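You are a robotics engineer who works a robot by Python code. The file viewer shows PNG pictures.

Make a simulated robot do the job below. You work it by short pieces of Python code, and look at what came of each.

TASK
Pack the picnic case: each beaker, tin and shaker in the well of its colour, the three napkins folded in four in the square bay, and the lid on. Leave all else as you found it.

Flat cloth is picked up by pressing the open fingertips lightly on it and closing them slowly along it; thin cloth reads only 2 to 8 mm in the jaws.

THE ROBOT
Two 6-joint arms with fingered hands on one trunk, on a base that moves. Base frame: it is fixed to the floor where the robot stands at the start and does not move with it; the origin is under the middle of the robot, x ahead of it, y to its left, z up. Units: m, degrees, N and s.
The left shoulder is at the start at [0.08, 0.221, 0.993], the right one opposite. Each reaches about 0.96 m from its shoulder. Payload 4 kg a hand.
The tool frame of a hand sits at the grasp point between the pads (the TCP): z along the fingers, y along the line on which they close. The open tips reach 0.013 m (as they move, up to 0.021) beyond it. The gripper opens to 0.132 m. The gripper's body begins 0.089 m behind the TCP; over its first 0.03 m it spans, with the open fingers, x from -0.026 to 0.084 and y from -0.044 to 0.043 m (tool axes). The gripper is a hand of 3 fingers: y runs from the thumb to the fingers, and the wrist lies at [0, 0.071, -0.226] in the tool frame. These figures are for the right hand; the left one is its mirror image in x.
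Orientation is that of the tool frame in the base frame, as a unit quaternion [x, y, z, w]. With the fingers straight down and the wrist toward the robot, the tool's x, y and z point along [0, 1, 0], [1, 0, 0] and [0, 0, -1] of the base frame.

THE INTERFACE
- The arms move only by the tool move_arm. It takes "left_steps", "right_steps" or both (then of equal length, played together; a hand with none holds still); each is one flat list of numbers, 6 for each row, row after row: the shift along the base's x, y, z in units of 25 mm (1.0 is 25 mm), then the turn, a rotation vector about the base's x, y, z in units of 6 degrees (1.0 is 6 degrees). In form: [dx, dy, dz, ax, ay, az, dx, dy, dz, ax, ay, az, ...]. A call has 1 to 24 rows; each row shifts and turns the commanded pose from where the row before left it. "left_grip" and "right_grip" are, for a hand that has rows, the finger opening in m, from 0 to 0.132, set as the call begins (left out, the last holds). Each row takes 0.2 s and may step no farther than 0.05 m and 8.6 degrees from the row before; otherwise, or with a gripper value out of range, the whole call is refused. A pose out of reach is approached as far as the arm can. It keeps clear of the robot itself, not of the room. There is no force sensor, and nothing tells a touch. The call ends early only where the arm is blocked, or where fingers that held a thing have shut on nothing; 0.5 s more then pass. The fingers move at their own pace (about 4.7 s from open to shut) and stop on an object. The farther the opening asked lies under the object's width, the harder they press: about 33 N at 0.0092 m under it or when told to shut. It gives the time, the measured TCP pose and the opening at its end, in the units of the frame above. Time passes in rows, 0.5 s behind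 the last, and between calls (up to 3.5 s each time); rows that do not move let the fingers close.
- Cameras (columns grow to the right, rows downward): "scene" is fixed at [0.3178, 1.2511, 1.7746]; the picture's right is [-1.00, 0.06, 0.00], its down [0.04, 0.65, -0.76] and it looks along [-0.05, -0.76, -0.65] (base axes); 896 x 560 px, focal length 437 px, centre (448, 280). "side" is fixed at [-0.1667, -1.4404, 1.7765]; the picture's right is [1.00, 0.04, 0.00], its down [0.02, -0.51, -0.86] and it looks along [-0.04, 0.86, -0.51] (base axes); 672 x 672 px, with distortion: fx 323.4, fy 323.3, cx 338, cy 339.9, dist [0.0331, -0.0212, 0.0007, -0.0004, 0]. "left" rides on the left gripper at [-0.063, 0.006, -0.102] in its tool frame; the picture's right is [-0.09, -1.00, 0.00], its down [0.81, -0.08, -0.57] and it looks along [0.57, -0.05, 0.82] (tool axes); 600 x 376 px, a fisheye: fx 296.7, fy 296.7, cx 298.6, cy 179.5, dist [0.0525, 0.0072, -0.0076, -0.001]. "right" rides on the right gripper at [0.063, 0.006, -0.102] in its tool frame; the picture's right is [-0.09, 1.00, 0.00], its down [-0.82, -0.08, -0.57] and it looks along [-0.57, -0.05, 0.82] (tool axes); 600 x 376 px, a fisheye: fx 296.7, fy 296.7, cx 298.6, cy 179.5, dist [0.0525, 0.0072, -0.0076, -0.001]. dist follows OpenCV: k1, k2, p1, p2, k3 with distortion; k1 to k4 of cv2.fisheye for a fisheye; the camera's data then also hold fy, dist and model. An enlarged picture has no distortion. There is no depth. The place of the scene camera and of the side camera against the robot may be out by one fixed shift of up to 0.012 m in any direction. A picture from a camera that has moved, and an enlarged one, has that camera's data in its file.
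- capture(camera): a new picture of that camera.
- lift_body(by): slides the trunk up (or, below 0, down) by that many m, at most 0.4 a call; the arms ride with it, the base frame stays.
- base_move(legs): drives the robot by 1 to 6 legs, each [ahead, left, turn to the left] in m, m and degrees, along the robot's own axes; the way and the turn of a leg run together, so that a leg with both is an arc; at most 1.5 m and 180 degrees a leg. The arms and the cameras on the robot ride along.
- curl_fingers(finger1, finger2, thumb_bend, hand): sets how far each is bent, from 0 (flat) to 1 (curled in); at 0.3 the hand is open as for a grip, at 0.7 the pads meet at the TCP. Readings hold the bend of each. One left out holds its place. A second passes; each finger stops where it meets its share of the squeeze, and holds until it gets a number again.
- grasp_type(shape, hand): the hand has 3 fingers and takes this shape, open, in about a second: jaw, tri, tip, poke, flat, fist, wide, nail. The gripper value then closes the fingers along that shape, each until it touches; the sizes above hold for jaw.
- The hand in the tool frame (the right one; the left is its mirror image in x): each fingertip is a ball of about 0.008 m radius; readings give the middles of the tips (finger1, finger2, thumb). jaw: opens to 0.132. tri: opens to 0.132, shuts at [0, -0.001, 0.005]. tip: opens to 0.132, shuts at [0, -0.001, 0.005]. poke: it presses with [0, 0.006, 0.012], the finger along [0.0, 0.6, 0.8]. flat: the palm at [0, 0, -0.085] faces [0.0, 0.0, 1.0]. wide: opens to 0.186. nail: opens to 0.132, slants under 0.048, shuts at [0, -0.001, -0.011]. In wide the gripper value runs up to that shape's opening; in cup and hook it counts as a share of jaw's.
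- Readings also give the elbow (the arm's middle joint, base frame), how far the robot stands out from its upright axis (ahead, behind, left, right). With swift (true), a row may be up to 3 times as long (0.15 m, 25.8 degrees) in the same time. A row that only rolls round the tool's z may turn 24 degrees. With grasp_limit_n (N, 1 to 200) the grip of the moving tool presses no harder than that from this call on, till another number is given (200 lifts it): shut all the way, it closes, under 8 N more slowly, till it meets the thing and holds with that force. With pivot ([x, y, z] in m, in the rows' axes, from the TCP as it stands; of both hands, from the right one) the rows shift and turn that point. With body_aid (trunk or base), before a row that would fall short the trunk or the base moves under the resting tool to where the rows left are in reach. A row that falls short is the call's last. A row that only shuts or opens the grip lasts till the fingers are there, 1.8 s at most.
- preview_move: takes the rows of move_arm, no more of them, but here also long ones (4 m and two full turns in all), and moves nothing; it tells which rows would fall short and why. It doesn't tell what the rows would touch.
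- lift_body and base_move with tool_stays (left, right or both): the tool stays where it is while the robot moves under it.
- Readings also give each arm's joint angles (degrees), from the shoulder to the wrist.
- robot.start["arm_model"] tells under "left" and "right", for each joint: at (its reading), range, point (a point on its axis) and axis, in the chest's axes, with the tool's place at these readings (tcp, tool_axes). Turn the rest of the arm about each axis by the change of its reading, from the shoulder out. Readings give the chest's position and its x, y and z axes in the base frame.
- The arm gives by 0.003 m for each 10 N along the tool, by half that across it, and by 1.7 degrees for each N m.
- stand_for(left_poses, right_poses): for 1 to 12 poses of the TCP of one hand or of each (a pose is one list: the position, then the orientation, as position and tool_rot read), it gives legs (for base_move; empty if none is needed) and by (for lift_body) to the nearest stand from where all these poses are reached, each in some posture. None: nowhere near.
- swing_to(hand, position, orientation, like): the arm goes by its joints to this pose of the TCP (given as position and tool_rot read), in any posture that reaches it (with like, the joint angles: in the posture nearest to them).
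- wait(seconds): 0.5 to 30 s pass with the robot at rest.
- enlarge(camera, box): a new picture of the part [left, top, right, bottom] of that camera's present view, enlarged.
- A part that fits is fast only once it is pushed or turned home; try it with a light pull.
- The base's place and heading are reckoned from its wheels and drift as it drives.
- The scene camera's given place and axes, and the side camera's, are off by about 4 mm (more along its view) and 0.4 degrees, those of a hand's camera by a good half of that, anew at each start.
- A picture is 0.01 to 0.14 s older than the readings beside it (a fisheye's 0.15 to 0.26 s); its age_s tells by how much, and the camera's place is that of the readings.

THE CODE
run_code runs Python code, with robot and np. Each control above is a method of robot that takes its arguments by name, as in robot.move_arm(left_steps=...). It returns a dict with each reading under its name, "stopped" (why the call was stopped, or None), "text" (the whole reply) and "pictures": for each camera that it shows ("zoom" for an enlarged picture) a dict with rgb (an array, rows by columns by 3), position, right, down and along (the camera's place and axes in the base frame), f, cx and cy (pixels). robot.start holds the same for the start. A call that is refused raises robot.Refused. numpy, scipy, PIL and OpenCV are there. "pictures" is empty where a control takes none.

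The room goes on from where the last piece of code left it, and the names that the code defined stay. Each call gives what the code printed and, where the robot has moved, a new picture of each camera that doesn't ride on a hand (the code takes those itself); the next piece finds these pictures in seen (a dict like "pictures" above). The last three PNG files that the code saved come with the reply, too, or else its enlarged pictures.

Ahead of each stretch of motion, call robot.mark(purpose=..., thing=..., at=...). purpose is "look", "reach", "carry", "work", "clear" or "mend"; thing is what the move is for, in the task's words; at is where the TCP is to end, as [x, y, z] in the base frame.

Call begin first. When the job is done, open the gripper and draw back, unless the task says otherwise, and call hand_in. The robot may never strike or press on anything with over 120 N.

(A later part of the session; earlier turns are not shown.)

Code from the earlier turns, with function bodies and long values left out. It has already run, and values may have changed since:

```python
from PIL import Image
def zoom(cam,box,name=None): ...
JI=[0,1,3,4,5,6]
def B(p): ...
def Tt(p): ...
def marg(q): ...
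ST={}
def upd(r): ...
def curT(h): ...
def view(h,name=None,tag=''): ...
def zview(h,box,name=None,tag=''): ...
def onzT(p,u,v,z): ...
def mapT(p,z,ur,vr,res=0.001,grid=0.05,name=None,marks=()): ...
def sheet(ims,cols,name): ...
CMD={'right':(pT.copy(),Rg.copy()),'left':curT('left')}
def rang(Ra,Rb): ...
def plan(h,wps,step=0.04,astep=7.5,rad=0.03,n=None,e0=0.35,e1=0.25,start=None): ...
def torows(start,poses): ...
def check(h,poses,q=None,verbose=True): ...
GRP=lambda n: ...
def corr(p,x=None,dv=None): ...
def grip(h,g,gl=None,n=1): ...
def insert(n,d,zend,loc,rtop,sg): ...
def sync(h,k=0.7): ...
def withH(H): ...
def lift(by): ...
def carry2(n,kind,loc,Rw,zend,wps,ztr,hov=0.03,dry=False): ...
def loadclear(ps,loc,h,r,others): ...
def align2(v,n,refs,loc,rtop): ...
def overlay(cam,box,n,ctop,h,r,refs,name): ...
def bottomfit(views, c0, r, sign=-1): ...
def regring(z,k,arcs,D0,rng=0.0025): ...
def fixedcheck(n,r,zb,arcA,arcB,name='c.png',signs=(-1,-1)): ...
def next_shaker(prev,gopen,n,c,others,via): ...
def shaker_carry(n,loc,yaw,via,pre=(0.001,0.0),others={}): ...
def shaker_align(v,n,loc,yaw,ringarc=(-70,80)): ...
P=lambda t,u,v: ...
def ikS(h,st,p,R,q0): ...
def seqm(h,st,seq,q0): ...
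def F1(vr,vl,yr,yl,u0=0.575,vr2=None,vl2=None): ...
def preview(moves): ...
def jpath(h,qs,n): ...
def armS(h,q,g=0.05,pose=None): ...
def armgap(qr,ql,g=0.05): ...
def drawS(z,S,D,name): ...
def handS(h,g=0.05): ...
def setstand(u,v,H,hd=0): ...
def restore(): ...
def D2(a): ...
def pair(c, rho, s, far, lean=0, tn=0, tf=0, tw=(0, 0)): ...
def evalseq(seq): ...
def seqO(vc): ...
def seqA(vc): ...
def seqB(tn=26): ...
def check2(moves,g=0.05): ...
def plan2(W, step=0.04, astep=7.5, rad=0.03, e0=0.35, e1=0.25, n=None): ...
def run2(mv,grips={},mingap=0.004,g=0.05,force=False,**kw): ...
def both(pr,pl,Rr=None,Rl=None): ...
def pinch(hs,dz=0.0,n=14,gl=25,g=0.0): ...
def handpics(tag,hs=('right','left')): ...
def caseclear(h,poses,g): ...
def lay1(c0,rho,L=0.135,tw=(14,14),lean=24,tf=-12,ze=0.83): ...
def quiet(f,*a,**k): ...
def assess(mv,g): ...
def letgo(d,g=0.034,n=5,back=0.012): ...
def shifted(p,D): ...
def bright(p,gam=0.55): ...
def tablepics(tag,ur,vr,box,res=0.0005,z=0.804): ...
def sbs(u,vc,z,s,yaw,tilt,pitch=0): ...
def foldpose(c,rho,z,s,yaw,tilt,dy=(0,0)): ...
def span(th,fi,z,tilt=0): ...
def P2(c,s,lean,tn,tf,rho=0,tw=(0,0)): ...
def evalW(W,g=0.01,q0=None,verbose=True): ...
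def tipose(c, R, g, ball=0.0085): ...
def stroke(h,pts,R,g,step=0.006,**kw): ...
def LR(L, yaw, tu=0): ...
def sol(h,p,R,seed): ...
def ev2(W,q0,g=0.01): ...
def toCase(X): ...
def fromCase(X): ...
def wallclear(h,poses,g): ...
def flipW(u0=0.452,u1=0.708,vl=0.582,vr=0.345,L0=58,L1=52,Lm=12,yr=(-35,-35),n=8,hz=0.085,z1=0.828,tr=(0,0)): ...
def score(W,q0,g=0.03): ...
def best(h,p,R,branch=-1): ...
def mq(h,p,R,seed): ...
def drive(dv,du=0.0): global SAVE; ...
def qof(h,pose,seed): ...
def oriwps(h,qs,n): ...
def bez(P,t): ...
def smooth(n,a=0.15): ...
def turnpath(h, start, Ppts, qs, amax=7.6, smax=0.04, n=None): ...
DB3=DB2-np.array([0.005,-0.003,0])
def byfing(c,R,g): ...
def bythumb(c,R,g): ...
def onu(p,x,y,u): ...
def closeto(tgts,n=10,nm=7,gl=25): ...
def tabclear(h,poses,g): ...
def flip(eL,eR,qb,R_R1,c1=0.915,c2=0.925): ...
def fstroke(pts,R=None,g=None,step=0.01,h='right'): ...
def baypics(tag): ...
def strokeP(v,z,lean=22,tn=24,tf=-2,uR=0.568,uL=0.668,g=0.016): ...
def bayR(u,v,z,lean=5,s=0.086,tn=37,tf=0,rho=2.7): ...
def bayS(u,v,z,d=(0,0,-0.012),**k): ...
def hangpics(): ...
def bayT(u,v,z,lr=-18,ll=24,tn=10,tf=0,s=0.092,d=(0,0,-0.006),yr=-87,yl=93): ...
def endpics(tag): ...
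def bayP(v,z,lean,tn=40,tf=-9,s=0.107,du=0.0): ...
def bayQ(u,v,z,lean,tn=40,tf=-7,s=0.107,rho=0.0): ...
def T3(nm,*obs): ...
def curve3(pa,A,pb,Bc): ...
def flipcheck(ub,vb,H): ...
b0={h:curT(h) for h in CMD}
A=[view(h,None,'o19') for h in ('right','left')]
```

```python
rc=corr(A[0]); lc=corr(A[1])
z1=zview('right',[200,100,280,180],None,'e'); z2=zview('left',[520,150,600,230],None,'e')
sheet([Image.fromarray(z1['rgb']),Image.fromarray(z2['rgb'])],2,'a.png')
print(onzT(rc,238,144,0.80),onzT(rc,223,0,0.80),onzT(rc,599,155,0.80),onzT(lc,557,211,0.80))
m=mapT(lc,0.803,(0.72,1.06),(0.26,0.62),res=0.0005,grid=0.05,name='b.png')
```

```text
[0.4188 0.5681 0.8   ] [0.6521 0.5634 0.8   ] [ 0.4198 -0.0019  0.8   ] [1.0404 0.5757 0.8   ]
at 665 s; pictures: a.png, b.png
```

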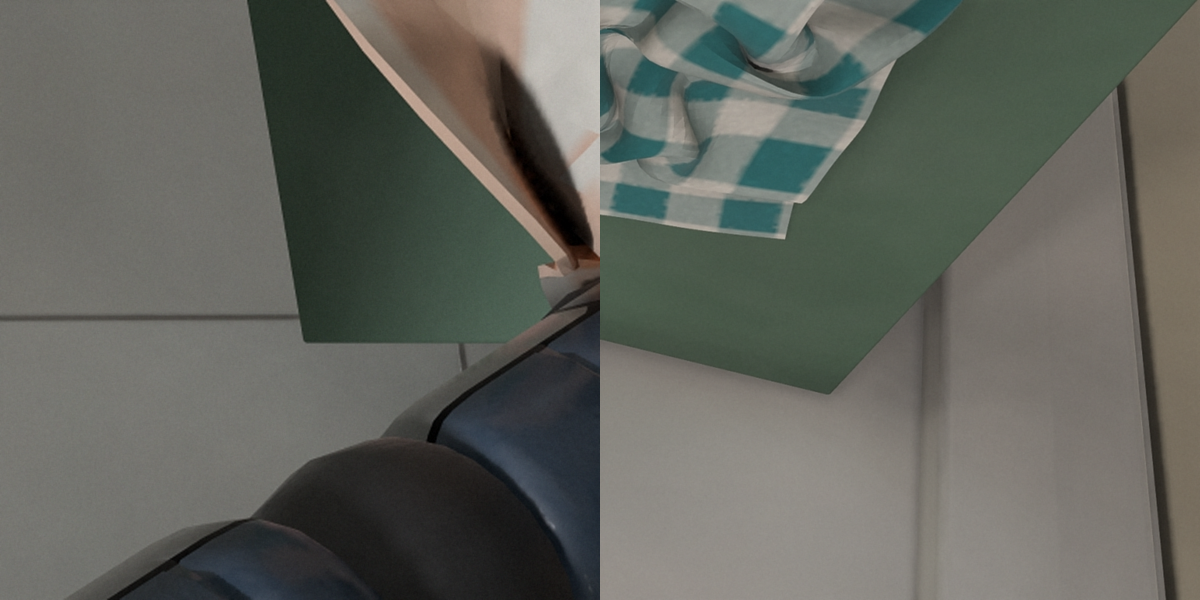

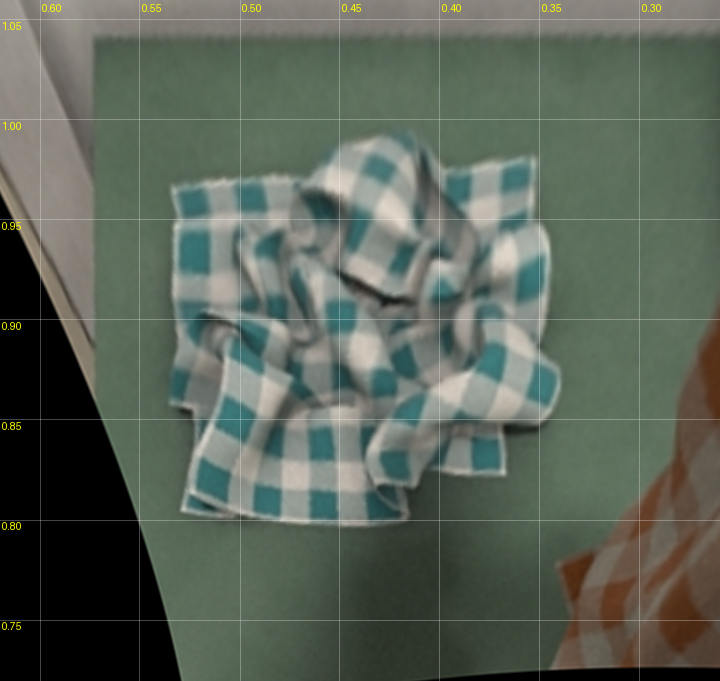

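```python
VE=0.567
def layW(v,z,Lr,tu,Ll,tl,ur=0.475,s=0.198,yl=-112,dvl=-0.008): return {'right':(np.array([ur,v,z]),LR(Lr,-90,tu)),'left':(np.array([ur+s,v+dvl,z]),LR(Ll,yl,tl))}
q0={h:np.array(ST[h+'_joint angles']) for h in CMD}
W=[layW(0.29,1.085,-8,24,36,12,0.487,dvl=0.004),layW(0.295,1.045,-8,24,34,12,0.48,dvl=0),layW(0.36,0.985,-12,18,30,12),layW(0.45,0.915,-15,12,22,10),layW(0.52,0.865,-18,6,14,8)]
q=ev2(W,q0)
print('H=1.47'); setstand(0.1137,0.5177,1.47,0.7)
q=ev2([layW(0.52,0.865,-18,6,14,8),layW(0.57,0.825,-20,2,5,4),layW(0.57,0.825,-25,2,-5,4),layW(0.57,0.825,-30,2,-15,4)],q); restore()
```

```text
r e0.000 m11 [29, -23, 129, 55, -103, 69] c[0.32, 0.35, 0.51] l e0.000 m30 [-42, 30, 70, -18, -85, -59] c[0.15, 0.32, 0.33] gap 0.086 56 70
r e0.000 m16 [28, -25, 123, 53, -99, 63] c[0.32, 0.31, 0.51] l e0.000 m34 [-43, 30, 64, -20, -80, -57] c[0.16, 0.28, 0.34] gap 0.080 56 70
r e0.000 m28 [14, -25, 113, 55, -86, 69] c[0.32, 0.25, 0.5] l e0.000 m39 [-40, 25, 62, -23, -76, -58] c[0.19, 0.23, 0.34] gap 0.069 56 70
r e0.000 m46 [-6, -20, 98, 58, -69, 75] c[0.35, 0.18, 0.49] l e0.000 m44 [-34, 22, 56, -28, -70, -63] c[0.23, 0.17, 0.34] gap 0.064 56 70
r e0.000 m54 [-18, -11, 81, 64, -60, 77] c[0.36, 0.13, 0.48] l e0.000 m42 [-30, 24, 45, -35, -66, -63] c[0.25, 0.13, 0.33] gap 0.060 55 58
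H=1.47
r e0.000 m41 [-18, -17, 106, 56, -69, 96] c[0.36, 0.13, 0.48] l e0.000 m29 [-30, 17, 75, -31, -85, -77] c[0.25, 0.13, 0.33] gap 0.058 68 75
r e0.000 m52 [-25, -11, 93, 60, -63, 95] c[0.35, 0.09, 0.47] l e0.000 m31 [-28, 19, 64, -37, -84, -79] c[0.26, 0.1, 0.33] gap 0.048 55 57
r e0.000 m50 [-22, -11, 91, 67, -64, 89] c[0.36, 0.09, 0.47] l e0.000 m27 [-31, 23, 56, -46, -87, -75] c[0.24, 0.1, 0.33] gap 0.041 55 57
r e0.000 m49 [-19, -11, 89, 73, -66, 83] c[0.37, 0.08, 0.47] l e0.000 m24 [-35, 30, 43, -53, -90, -70] c[0.22, 0.09, 0.33] gap 0.035 55 57
at 665 s; pictures: none, as the robot has not moved
```

```python
W=[layW(0.295,1.085,-8,24,36,12,0.487,dvl=0.004),layW(0.295,1.05,-8,24,34,12,0.48,dvl=0),layW(0.36,0.99,-12,18,30,12),layW(0.45,0.925,-15,12,22,10),layW(0.545,0.872,-20,5,10,6)]
mv=plan2(W,step=0.03,rad=0.025)
robot.mark(purpose='carry',thing='orange napkin, lay it flat at the table end',at=B([0.673,0.555,0.83]).tolist())
run2(mv,{},g=0.01)
A=[view(h,None,'o20') for h in ('right','left')]; sheet([Image.fromarray(a['rgb']) for a in A],2,'a.png')
zs=zoom('scene',[240,285,385,395],'b.png')
```

```text
right 16 rows err 0.0000 marg 10 shelf/table/wall [0.292 0.137 0.478] q [-21. -10.  81.  66. -58.  79.] maxdq 9
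left 16 rows err 0.0000 marg 27 shelf/table/wall [0.151 0.141 0.325] q [-28.  23.  47. -36. -70. -67.] maxdq 6
arm gap 0.058 at row 15 (np.int64(55), np.int64(57))
right 16 rows err 0.0000 marg 10 shelf/table/wall [0.292 0.137 0.478] q [-21. -10.  81.  66. -58.  79.] maxdq 9
left 16 rows err 0.0000 marg 27 shelf/table/wall [0.151 0.141 0.325] q [-28.  23.  47. -36. -70. -67.] maxdq 6
  right at [0.4799 0.3068 1.0434] off [   4.9 -238.2  171.4] 21.4 deg gap 0.0 H 1.5844
  left at [0.6763 0.3126 1.0323] off [   3.3 -224.4  160.3] 23.6 deg gap 0.0068 H 1.5844
at 669 s; pictures: scene, side, a.png, b.png
```

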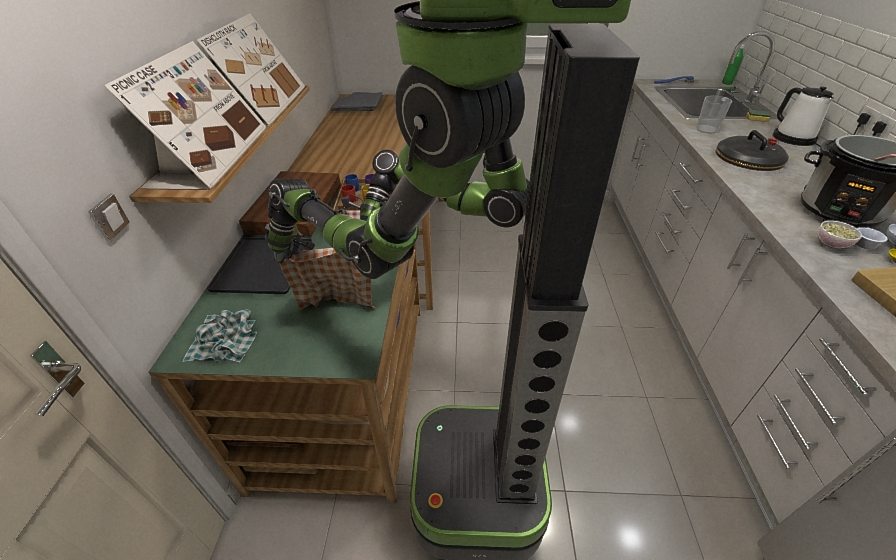

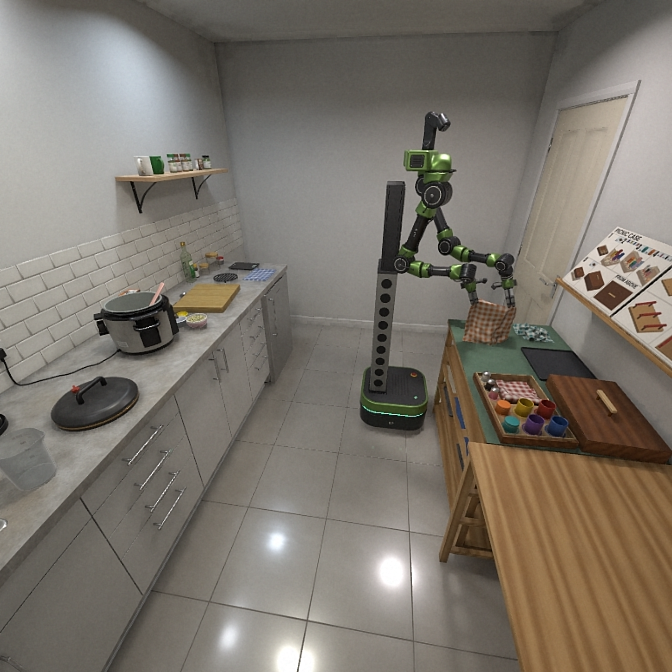

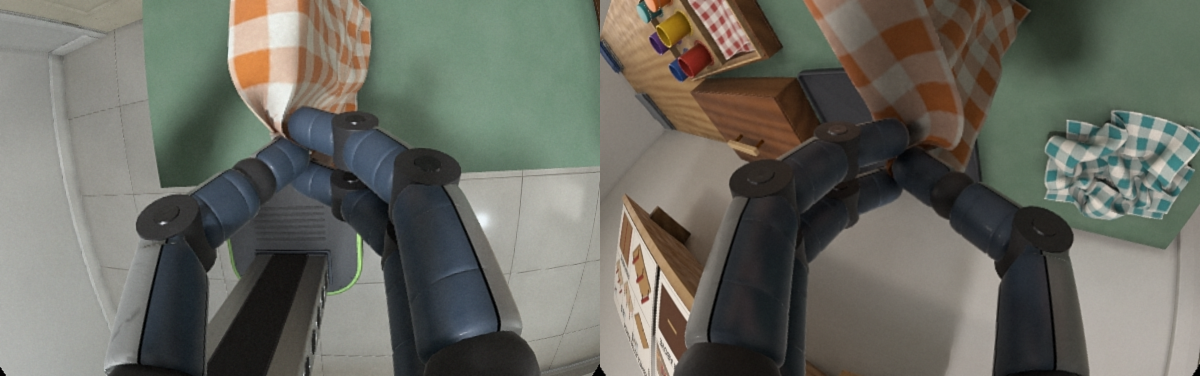

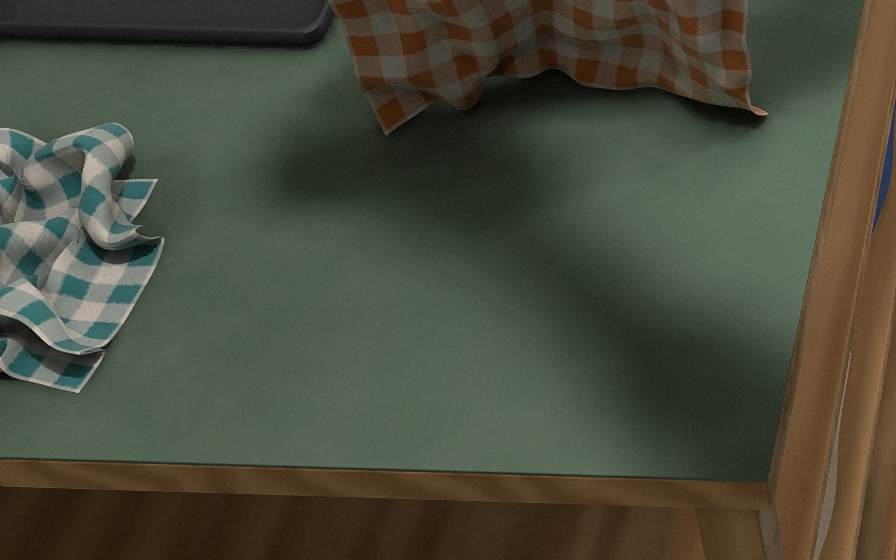

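```python
print({k:ST[k] for k in ST if 'short' in k or 'stopped' in k or 'row' in k})
for h in CMD: CMD[h]=curT(h); print(h,CMD[h][0],ST[h+'_joint angles'])
W=[layW(0.365,0.99,-12,18,30,12),layW(0.45,0.925,-15,12,22,10),layW(0.545,0.872,-20,5,10,6)]
mv=plan2(W,step=0.03,rad=0.025)
pv=robot.preview_move(right_steps=torows(CMD['right'],mv['right']),left_steps=torows(CMD['left'],mv['left']))
print(pv['text'])
```

```text
{'stopped': None, 'stopped in row 10 (right hand)': 'the held thing left the tool; the commanded pose is now the measured one', 'stopped in row 14 (left hand)': 'the held thing left the tool; the commanded pose is now the measured one', 'stopped in row 3 (left hand)': 'the held thing left the tool; the commanded pose is now the measured one'}
right [0.4799 0.3068 1.0434] [25.8, -25.6, 0.0, 123.4, 53.6, -96.9, 65.3]
left [0.6763 0.3126 1.0323] [-42.1, 27.7, 0.0, 65.2, -20.9, -80.3, -58.0]
right hand would fall short: row 1, 2, 3, 4, 5, 6, 7, 8, 9, 10, 11, 12 (row 1: the arm would meet the robot's body; short by 0.011 m and 1.0 degrees; another posture of the arm reaches the last pose; with body_aid the robot looks for a place from which the rows are in reach)
left fingertips at the last pose, as now bent (base frame): [[0.712, 0.464, 0.868], [0.734, 0.453, 0.872], [0.728, 0.469, 0.871]]
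right fingertips at the last pose, as now bent (base frame): [[0.541, 0.489, 0.866], [0.517, 0.493, 0.865], [0.53, 0.499, 0.87]]
at 669 s; pictures: scene, side
```

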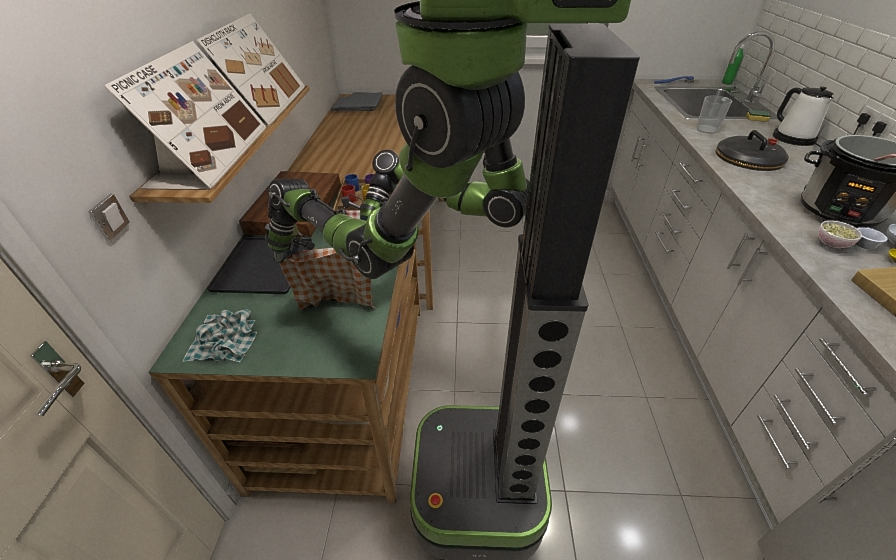

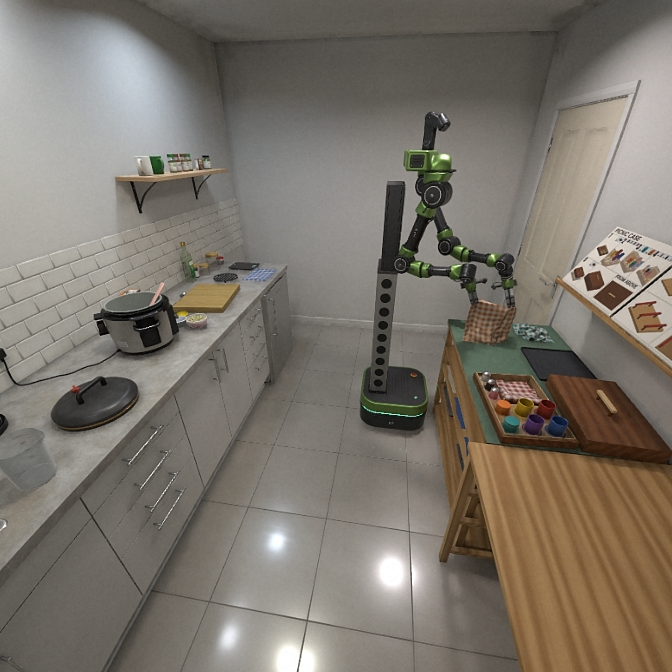

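```python
def pv2(mv):
    a={h+'_steps':torows(CMD[h],v[:24]) for h,v in mv.items()}
    t=robot.preview_move(**a)['text']; s=[l for l in t.split('\n') if 'fingertips' not in l]; print('PV:',s); return not any('short' in l and 'would' in l for l in s)
W=[layW(0.335,1.02,-8,13,32,12,0.485,dvl=0),layW(0.385,0.975,-11,8,29,12,0.48),layW(0.455,0.922,-15,6,22,10),layW(0.545,0.872,-20,3,10,6)]
mv=plan2(W,step=0.03,rad=0.025); gp,Q=check2(mv,0.01); pv2(mv)
```

```text
right 13 rows err 0.0000 marg 19 shelf/table/wall [0.298 0.137 0.474] q [-20.  -9.  80.  66. -60.  80.] maxdq 6
left 13 rows err 0.0001 marg 35 shelf/table/wall [0.166 0.141 0.33 ] q [-28.  23.  47. -36. -69. -67.] maxdq 3
arm gap 0.055 at row 12 (np.int64(55), np.int64(57))
PV: ['every row is in reach']
at 669 s; pictures: scene, side
```

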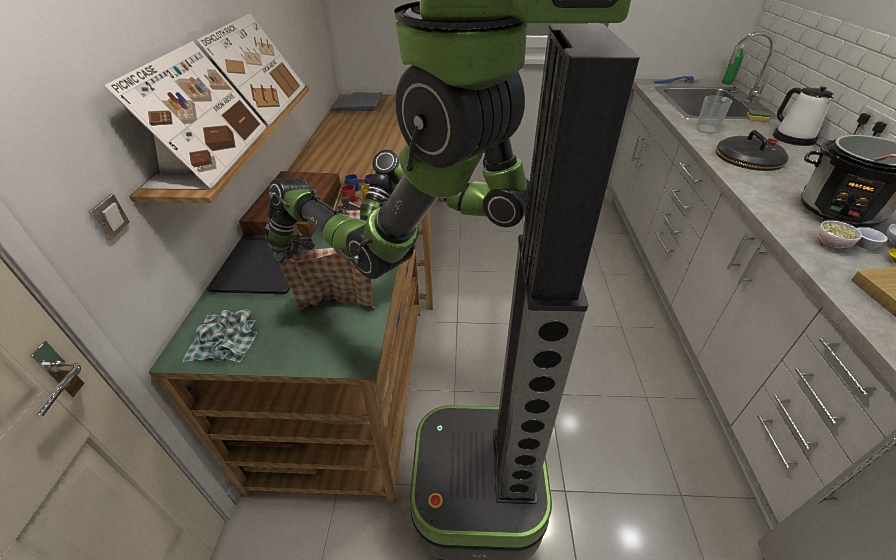

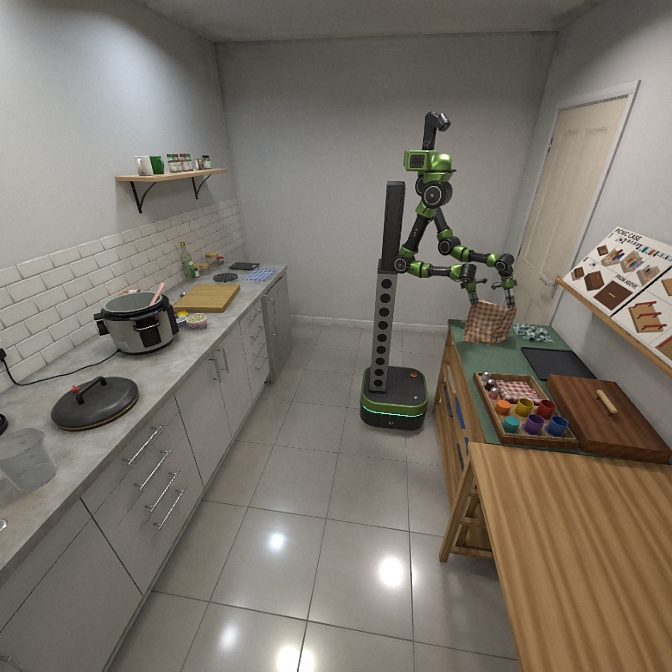

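```python
zsc=shifted(zs,DB3)
for px in ((387,134),(465,108),(490,76),(550,70),(650,89),(750,108),(767,114)): print(px,onzT(zsc,*px,0.802).round(3),onzT(zsc,*px,0.82).round(3))
zd=zoom('side',[455,285,535,355],'c.png'); zs2=zoom('scene',[275,235,385,320],'b.png')
```

```text
(387, 134) [0.697 0.317 0.802] [0.688 0.334 0.82 ]
(465, 108) [0.655 0.292 0.802] [0.647 0.31  0.82 ]
(490, 76) [0.647 0.262 0.802] [0.639 0.281 0.82 ]
(550, 70) [0.611 0.255 0.802] [0.603 0.274 0.82 ]
(650, 89) [0.543 0.27  0.802] [0.537 0.289 0.82 ]
(750, 108) [0.477 0.285 0.802] [0.472 0.303 0.82 ]
(767, 114) [0.466 0.29  0.802] [0.461 0.308 0.82 ]
at 669 s; pictures: c.png, b.png
```

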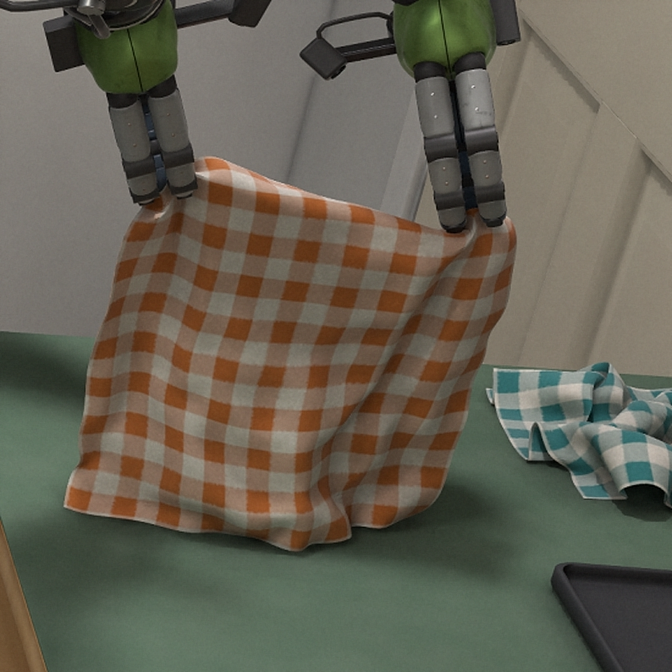

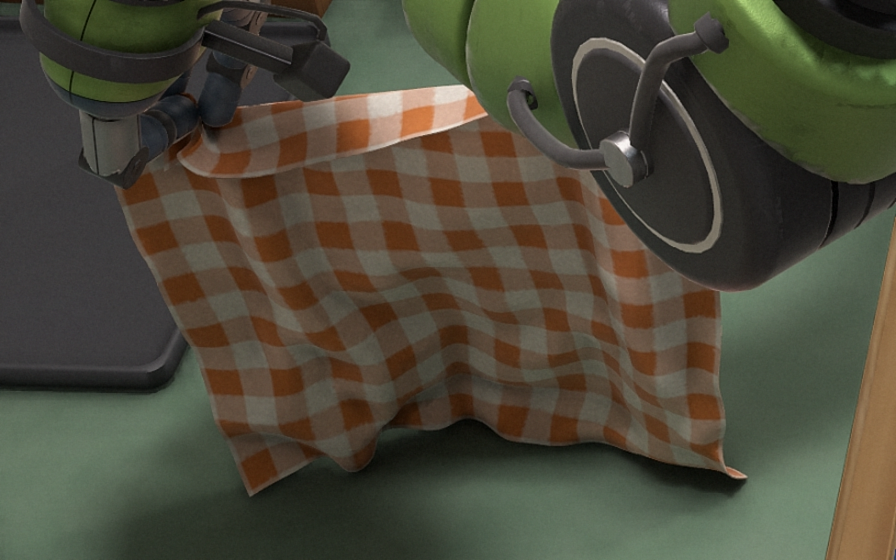

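```python
robot.mark(purpose='carry',thing='orange napkin, lay it flat at the table end',at=B([0.673,0.555,0.83]).tolist())
run2(mv,{},g=0.01)
A=[view(h,None,'o21') for h in ('right','left')]; sheet([Image.fromarray(a['rgb']) for a in A],2,'a.png')
zs=zoom('scene',[240,285,385,395],'b.png'); zd=zoom('side',[450,300,535,360],'c.png')
```

```text
right 13 rows err 0.0000 marg 19 shelf/table/wall [0.298 0.137 0.474] q [-20.  -9.  80.  66. -60.  80.] maxdq 6
left 13 rows err 0.0001 marg 35 shelf/table/wall [0.166 0.141 0.33 ] q [-28.  23.  47. -36. -69. -67.] maxdq 3
arm gap 0.055 at row 12 (np.int64(55), np.int64(57))
right 13 rows err 0.0000 marg 19 shelf/table/wall [0.298 0.137 0.474] q [-20.  -9.  80.  66. -60.  80.] maxdq 6
left 13 rows err 0.0001 marg 35 shelf/table/wall [0.166 0.141 0.33 ] q [-28.  23.  47. -36. -69. -67.] maxdq 3
  right at [0.4747 0.5459 0.8724] off [-0.3  0.9  0.4] 0.1 deg gap 0.0 H 1.5844
  left at [0.6733 0.5367 0.8724] off [ 0.3 -0.3  0.4] 0.3 deg gap 0.0066 H 1.5844
at 673 s; pictures: scene, side, a.png, b.png, c.png
```

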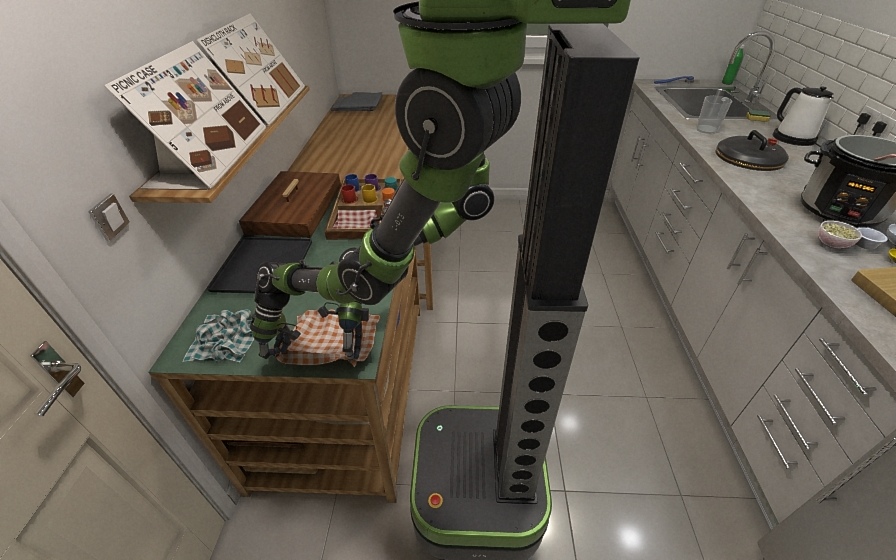

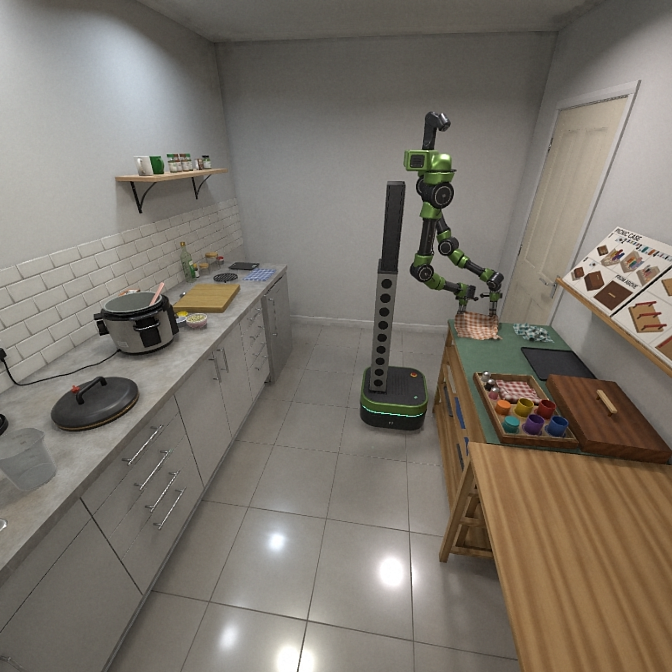

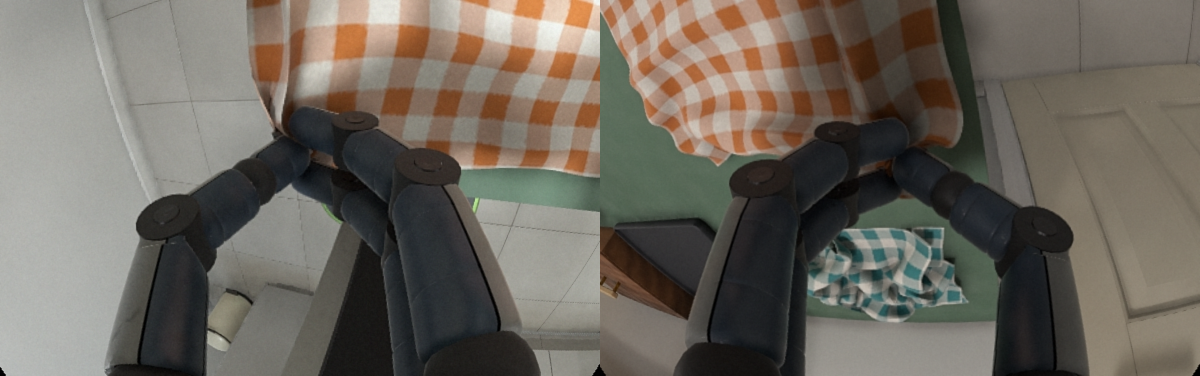

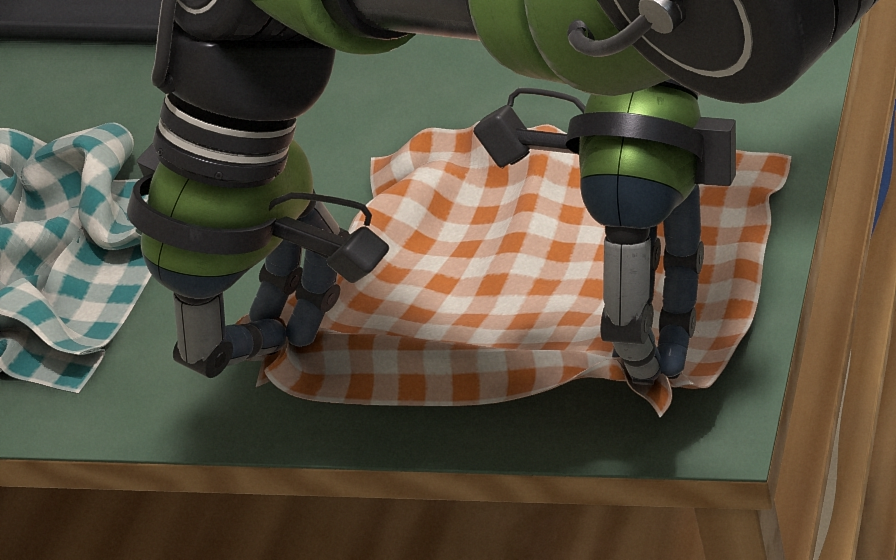

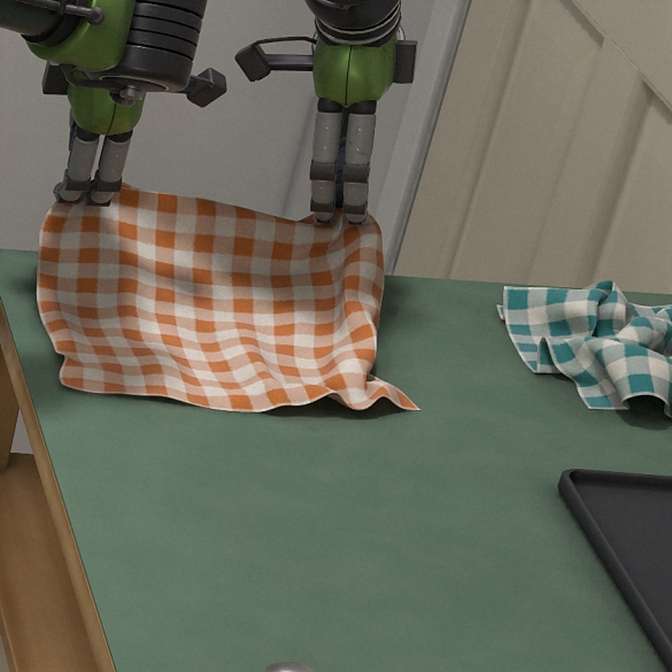

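```python
zsc=shifted(zs,DB3)
for px in ((791,156),(737,150),(545,126),(430,130),(371,158),(766,481),(100,460)): print(px,onzT(zsc,*px,0.803).round(3))
print('left cam',onzT(corr(A[1]),117,166,0.802).round(3))
m=mapT(zsc,0.803,(0.40,0.80),(0.26,0.62),res=0.0005,grid=0.05,name='a.png')
m=mapT(corr(A[1]),0.803,(0.50,0.80),(0.26,0.62),res=0.0005,grid=0.05,name='b.png')
```

```text
(791, 156) [0.445 0.326 0.803]
(737, 150) [0.479 0.323 0.803]
(545, 126) [0.601 0.307 0.803]
(430, 130) [0.671 0.313 0.803]
(371, 158) [0.7   0.338 0.803]
(766, 481) [0.42  0.566 0.803]
(100, 460) [0.777 0.567 0.803]
left cam [0.701 0.342 0.802]
at 673 s; pictures: a.png, b.png
```

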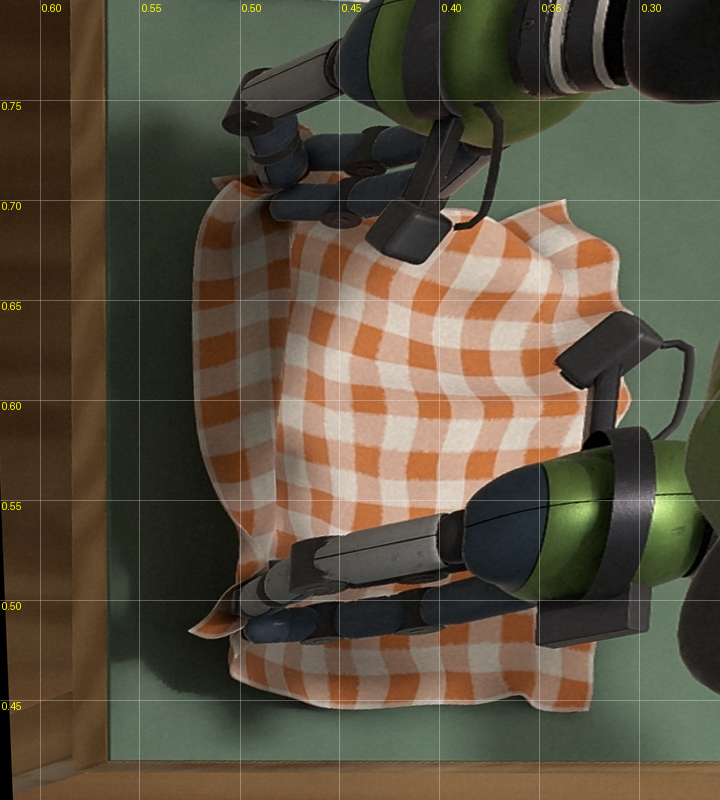

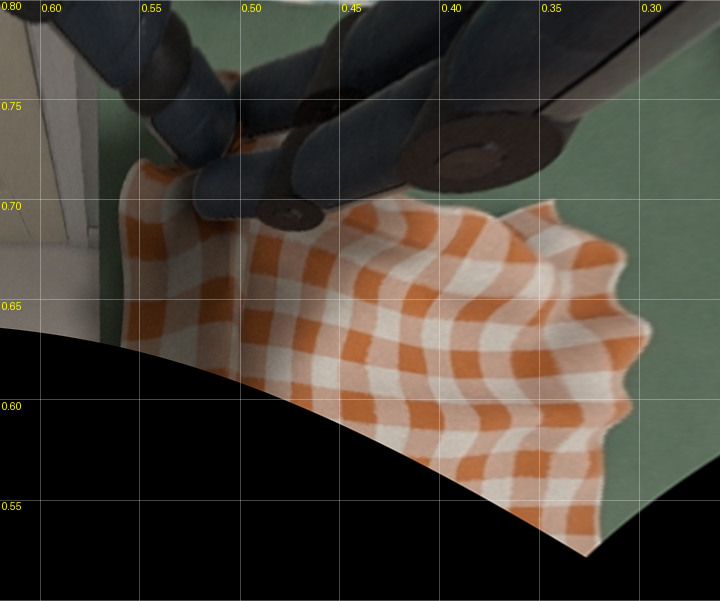

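```python
W=[{'right':(np.array([0.474,0.558,0.872]),LR(-22,-90,3)),'left':(np.array([0.678,0.552,0.872]),LR(4,-112,5))}]
run2(plan2(W,step=0.02),{},g=0.01)
lift(-0.052); SAVE={k:ST[k] for k in ('chest position','chest axes')}
A=[view(h,None,'o22') for h in ('right','left')]; sheet([Image.fromarray(a['rgb']) for a in A],2,'a.png')
zs=zoom('scene',[240,295,385,400],'b.png'); zd=zoom('side',[450,300,535,360],'c.png')
```

```text
right 3 rows err 0.0001 marg 55 shelf/table/wall [0.348 0.135 0.474] q [-22.  -9.  78.  69. -59.  79.] maxdq 1
left 3 rows err 0.0000 marg 38 shelf/table/wall [0.237 0.142 0.323] q [-29.  27.  40. -41. -72. -66.] maxdq 2
arm gap 0.055 at row 0 (np.int64(55), np.int64(57))
right 3 rows err 0.0001 marg 55 shelf/table/wall [0.348 0.135 0.474] q [-22.  -9.  78.  69. -59.  79.] maxdq 1
left 3 rows err 0.0000 marg 38 shelf/table/wall [0.237 0.142 0.323] q [-29.  27.  40. -41. -72. -66.] maxdq 2
  right at [0.4739 0.5581 0.8717] off [-0.1  0.1 -0.3] 0.4 deg gap 0.0 H 1.5844
  left at [0.6779 0.5511 0.8722] off [-0.1 -0.9  0.2] 0.4 deg gap 0.0066 H 1.5844
right off [0.3 0.1 1.8]
left off [-0.6 -0.3  1.6]
at 675 s; pictures: scene, side, a.png, b.png, c.png
```

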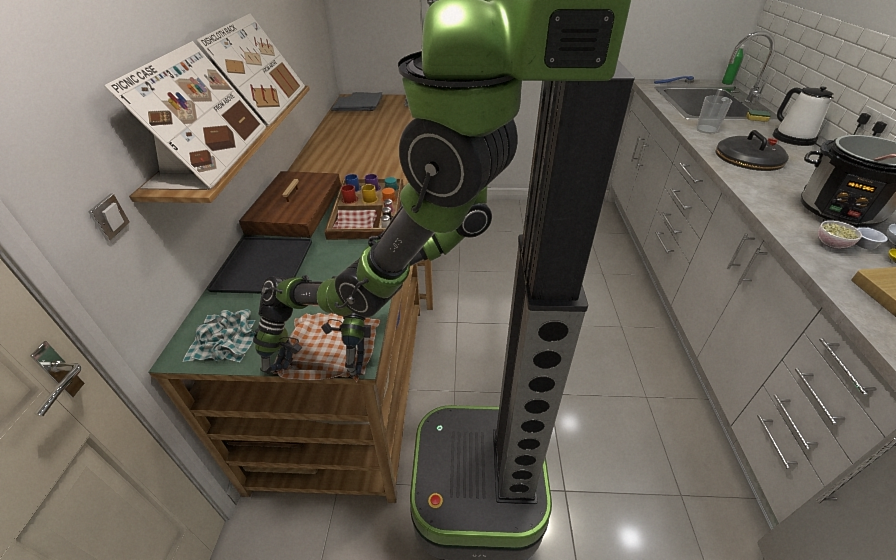

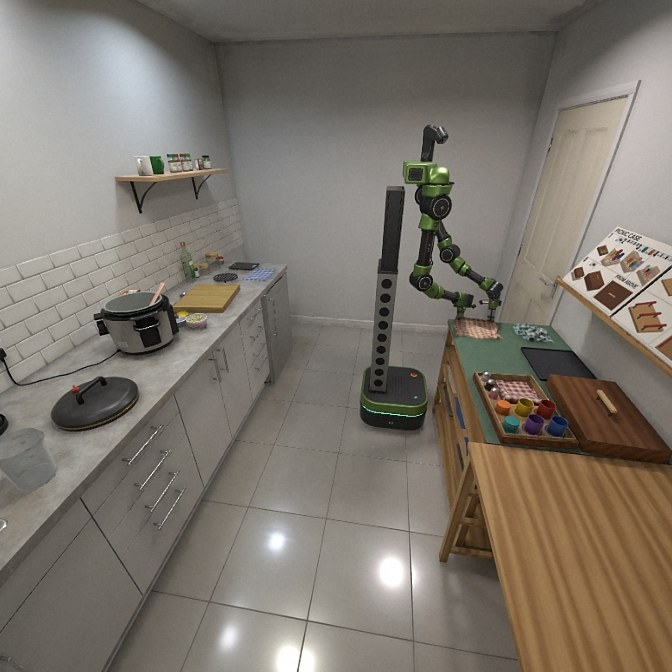

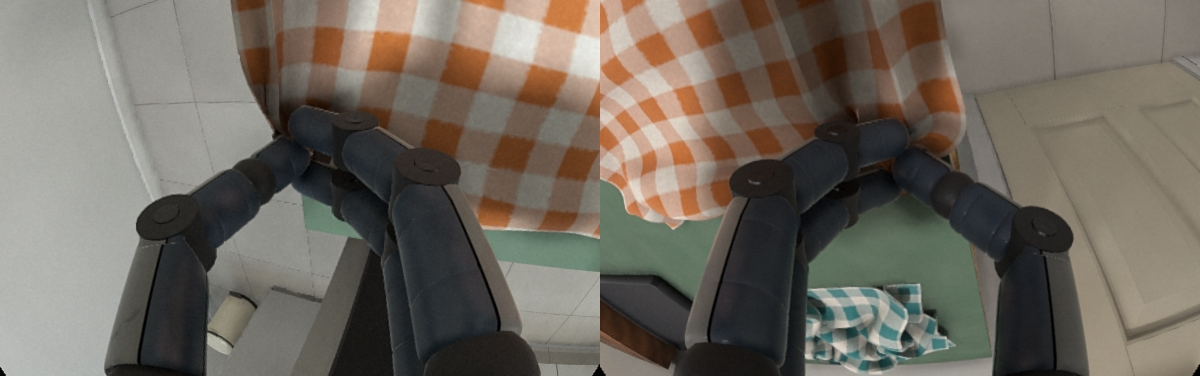

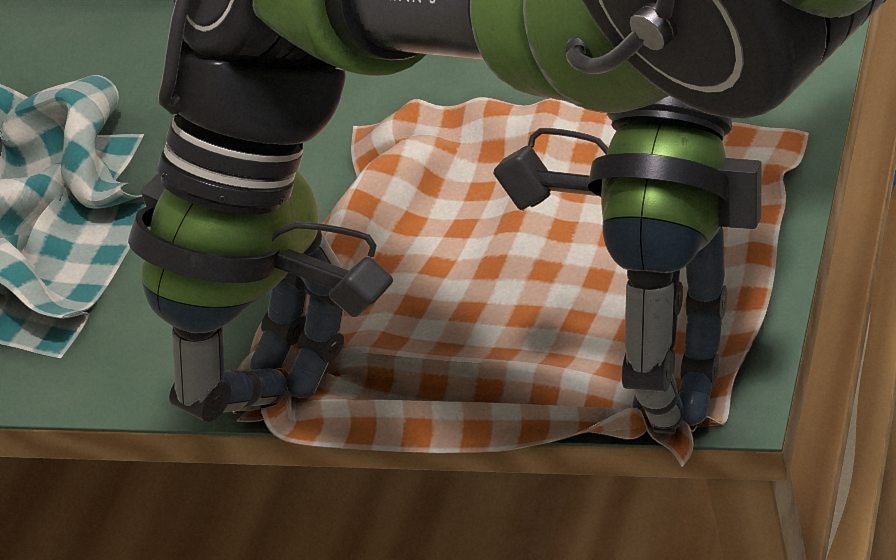

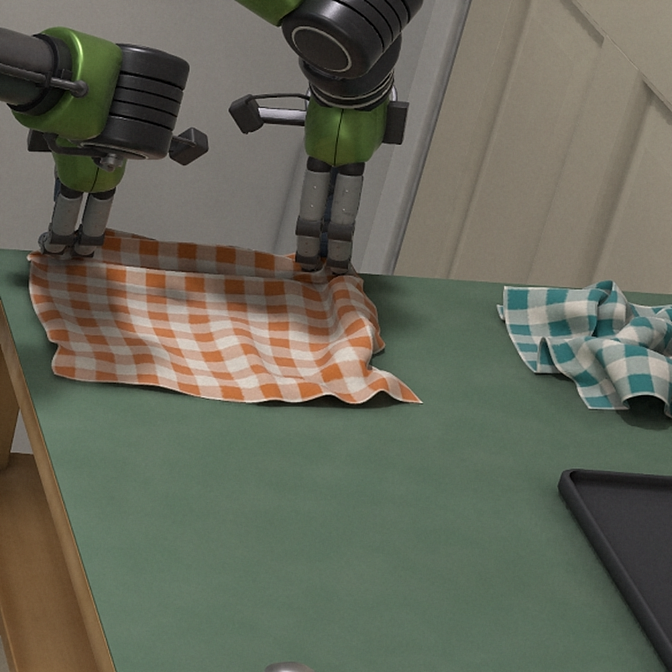

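```python
RTr=LR(14,-90,6); RTl=LR(30,-95,4); GT=0.024
hov={'right':bythumb([0.49,0.385,0.845],RTr,GT),'left':bythumb([0.665,0.385,0.845],RTl,GT)}
q0={h:np.array(ST[h+'_joint angles']) for h in CMD}
ev2([hov,{'right':bythumb([0.49,0.345,0.8085],RTr,GT),'left':bythumb([0.665,0.345,0.8085],RTl,GT)}],q0,GT)
up={h:(CMD[h][0]+[0,-0.002,0.04],CMD[h][1]) for h in CMD}
mv=plan2([up,hov],step=0.03,rad=0.025); check2(mv,GT); pv2(mv)
```

```text
r e0.000 m39 [-10, -15, 99, 25, -75, 94] c[0.33, 0.12, 0.47] l e0.000 m30 [-36, 36, 33, -13, -70, -52] c[0.19, 0.11, 0.32] gap 0.014 55 57
r e0.000 m41 [-2, -14, 92, 27, -74, 83] c[0.34, 0.09, 0.47] l e0.032 m0 [-39, 49, 2, -14, -53, -45] c[0.19, 0.1, 0.34] gap 0.012 56 57
right 10 rows err 0.0000 marg 40 shelf/table/wall [0.333 0.097 0.465] q [-10. -15.  99.  25. -75.  94.] maxdq 7
left 10 rows err 0.0000 marg 31 shelf/table/wall [0.186 0.104 0.322] q [-36.  36.  33. -13. -70. -52.] maxdq 6
arm gap 0.014 at row 9 (np.int64(55), np.int64(57))
PV: ['every row is in reach']
at 675 s; pictures: scene, side
```

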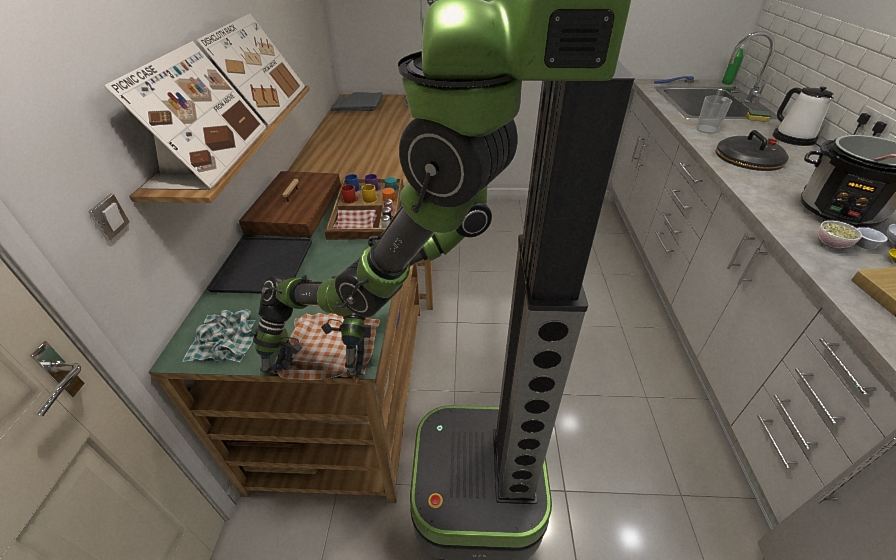

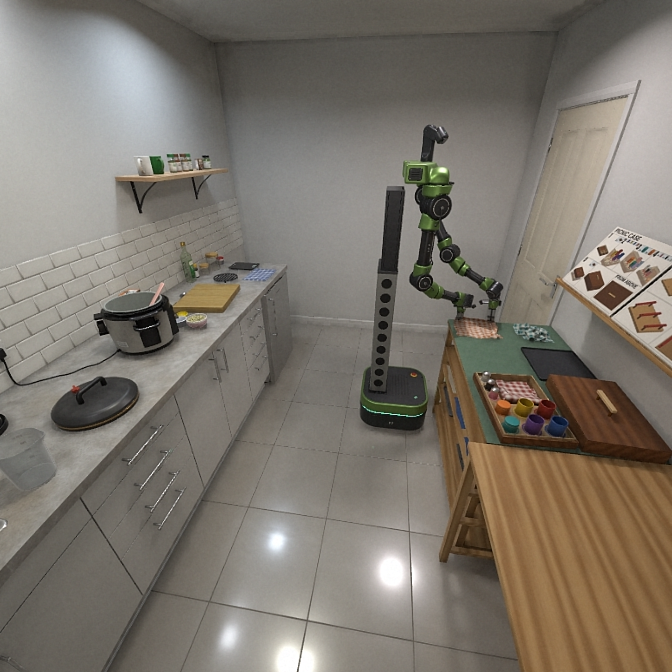

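```python
setstand(0.1137,0.5177,1.462,0.7)
for Lr,tr,Ll,tl in ((14,6,30,4),(10,6,34,0),(10,10,36,4)):
    RTr=LR(Lr,-90,tr); RTl=LR(Ll,-95,tl); print(Lr,tr,Ll,tl)
    ev2([{'right':bythumb([0.485,v,0.8085],RTr,GT),'left':bythumb([0.67,v,0.8085],RTl,GT)} for v in (0.39,0.345)],q0,GT)
restore()
```

```text
14 6 30 4
r e0.000 m35 [-12, -16, 106, 25, -80, 97] c[0.35, 0.09, 0.47] l e0.000 m36 [-35, 32, 46, -12, -78, -55] c[0.2, 0.08, 0.32] gap 0.021 55 57
r e0.000 m31 [-2, -17, 107, 26, -84, 89] c[0.35, 0.09, 0.47] l e0.000 m28 [-39, 40, 31, -12, -72, -50] c[0.18, 0.08, 0.32] gap 0.021 55 57
10 6 34 0
r e0.000 m34 [-8, -17, 106, 29, -80, 94] c[0.35, 0.09, 0.47] l e0.000 m38 [-33, 33, 43, -7, -77, -60] c[0.2, 0.08, 0.3] gap 0.037 55 57
r e0.000 m30 [1, -17, 106, 30, -85, 85] c[0.34, 0.09, 0.47] l e0.000 m25 [-37, 42, 27, -7, -70, -56] c[0.18, 0.08, 0.3] gap 0.037 55 57
10 10 36 4
r e0.000 m38 [-9, -19, 107, 29, -76, 91] c[0.36, 0.08, 0.48] l e0.000 m39 [-33, 29, 50, -7, -76, -58] c[0.22, 0.07, 0.32] gap 0.041 55 57
r e0.000 m33 [1, -20, 108, 31, -81, 82] c[0.36, 0.08, 0.48] l e0.000 m36 [-37, 35, 38, -7, -71, -53] c[0.19, 0.07, 0.32] gap 0.041 55 57
at 675 s; pictures: none, as the robot has not moved
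```

```python
RTr=LR(13,-90,5); RTl=LR(33,-95,3)
hov={'right':bythumb([0.485,0.39,0.918],RTr,GT),'left':bythumb([0.665,0.39,0.918],RTl,GT)}
robot.mark(purpose='clear',thing='orange napkin',at=B(hov['left'][0]).tolist())
grip(['right','left'],GT,n=3)
up={h:(CMD[h][0]+[0,-0.002,0.045],CMD[h][1]) for h in CMD}
mv=plan2([up,hov],step=0.03,rad=0.025)
if pv2(mv): run2(mv,{},g=GT)
lift(-0.07); SAVE={k:ST[k] for k in ('chest position','chest axes')}
A=[view(h,None,'o23') for h in ('right','left')]; sheet([Image.fromarray(a['rgb']) for a in A],2,'a.png')
zs=zoom('scene',[240,295,385,400],'b.png'); zd=zoom('side',[450,300,535,360],'c.png')
```

```text
right gap 0.0238 [[0.012, 0.0197, 0.0053], [-0.0113, 0.0187, 0.0052], [0.0004, -0.0222, 0.0041]] off [-0.7  0.6  1.7]
  left gap 0.0244 [[-0.0123, 0.0198, 0.0044], [0.0121, 0.0195, 0.005], [-0.0001, -0.0222, 0.0039]] off [-0.7 -0.1  1.2]
PV: ['every row is in reach']
right 11 rows err 0.0000 marg 28 shelf/table/wall [0.317 0.096 0.468] q [-11. -16. 112.  26. -87. 100.] maxdq 7
left 11 rows err 0.0001 marg 29 shelf/table/wall [0.183 0.103 0.32 ] q [-34.  28.  59.  -9. -86. -58.] maxdq 7
arm gap 0.022 at row 10 (np.int64(55), np.int64(57))
right 11 rows err 0.0000 marg 28 shelf/table/wall [0.317 0.096 0.468] q [-11. -16. 112.  26. -87. 100.] maxdq 7
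left 11 rows err 0.0001 marg 29 shelf/table/wall [0.183 0.103 0.32 ] q [-34.  28.  59.  -9. -86. -58.] maxdq 7
  right at [0.484  0.3709 0.9267] off [-0.7 -0.   0.2] 0.4 deg gap 0.0242 H 1.5322
  left at [0.6633 0.3744 0.9334] off [ 0.3 -0.6  1. ] 0.1 deg gap 0.0244 H 1.5322
right off [-0.5 -0.1  0.9]
left off [-0.2 -0.6  1.5]
at 681 s; pictures: scene, side, a.png, b.png, c.png
```

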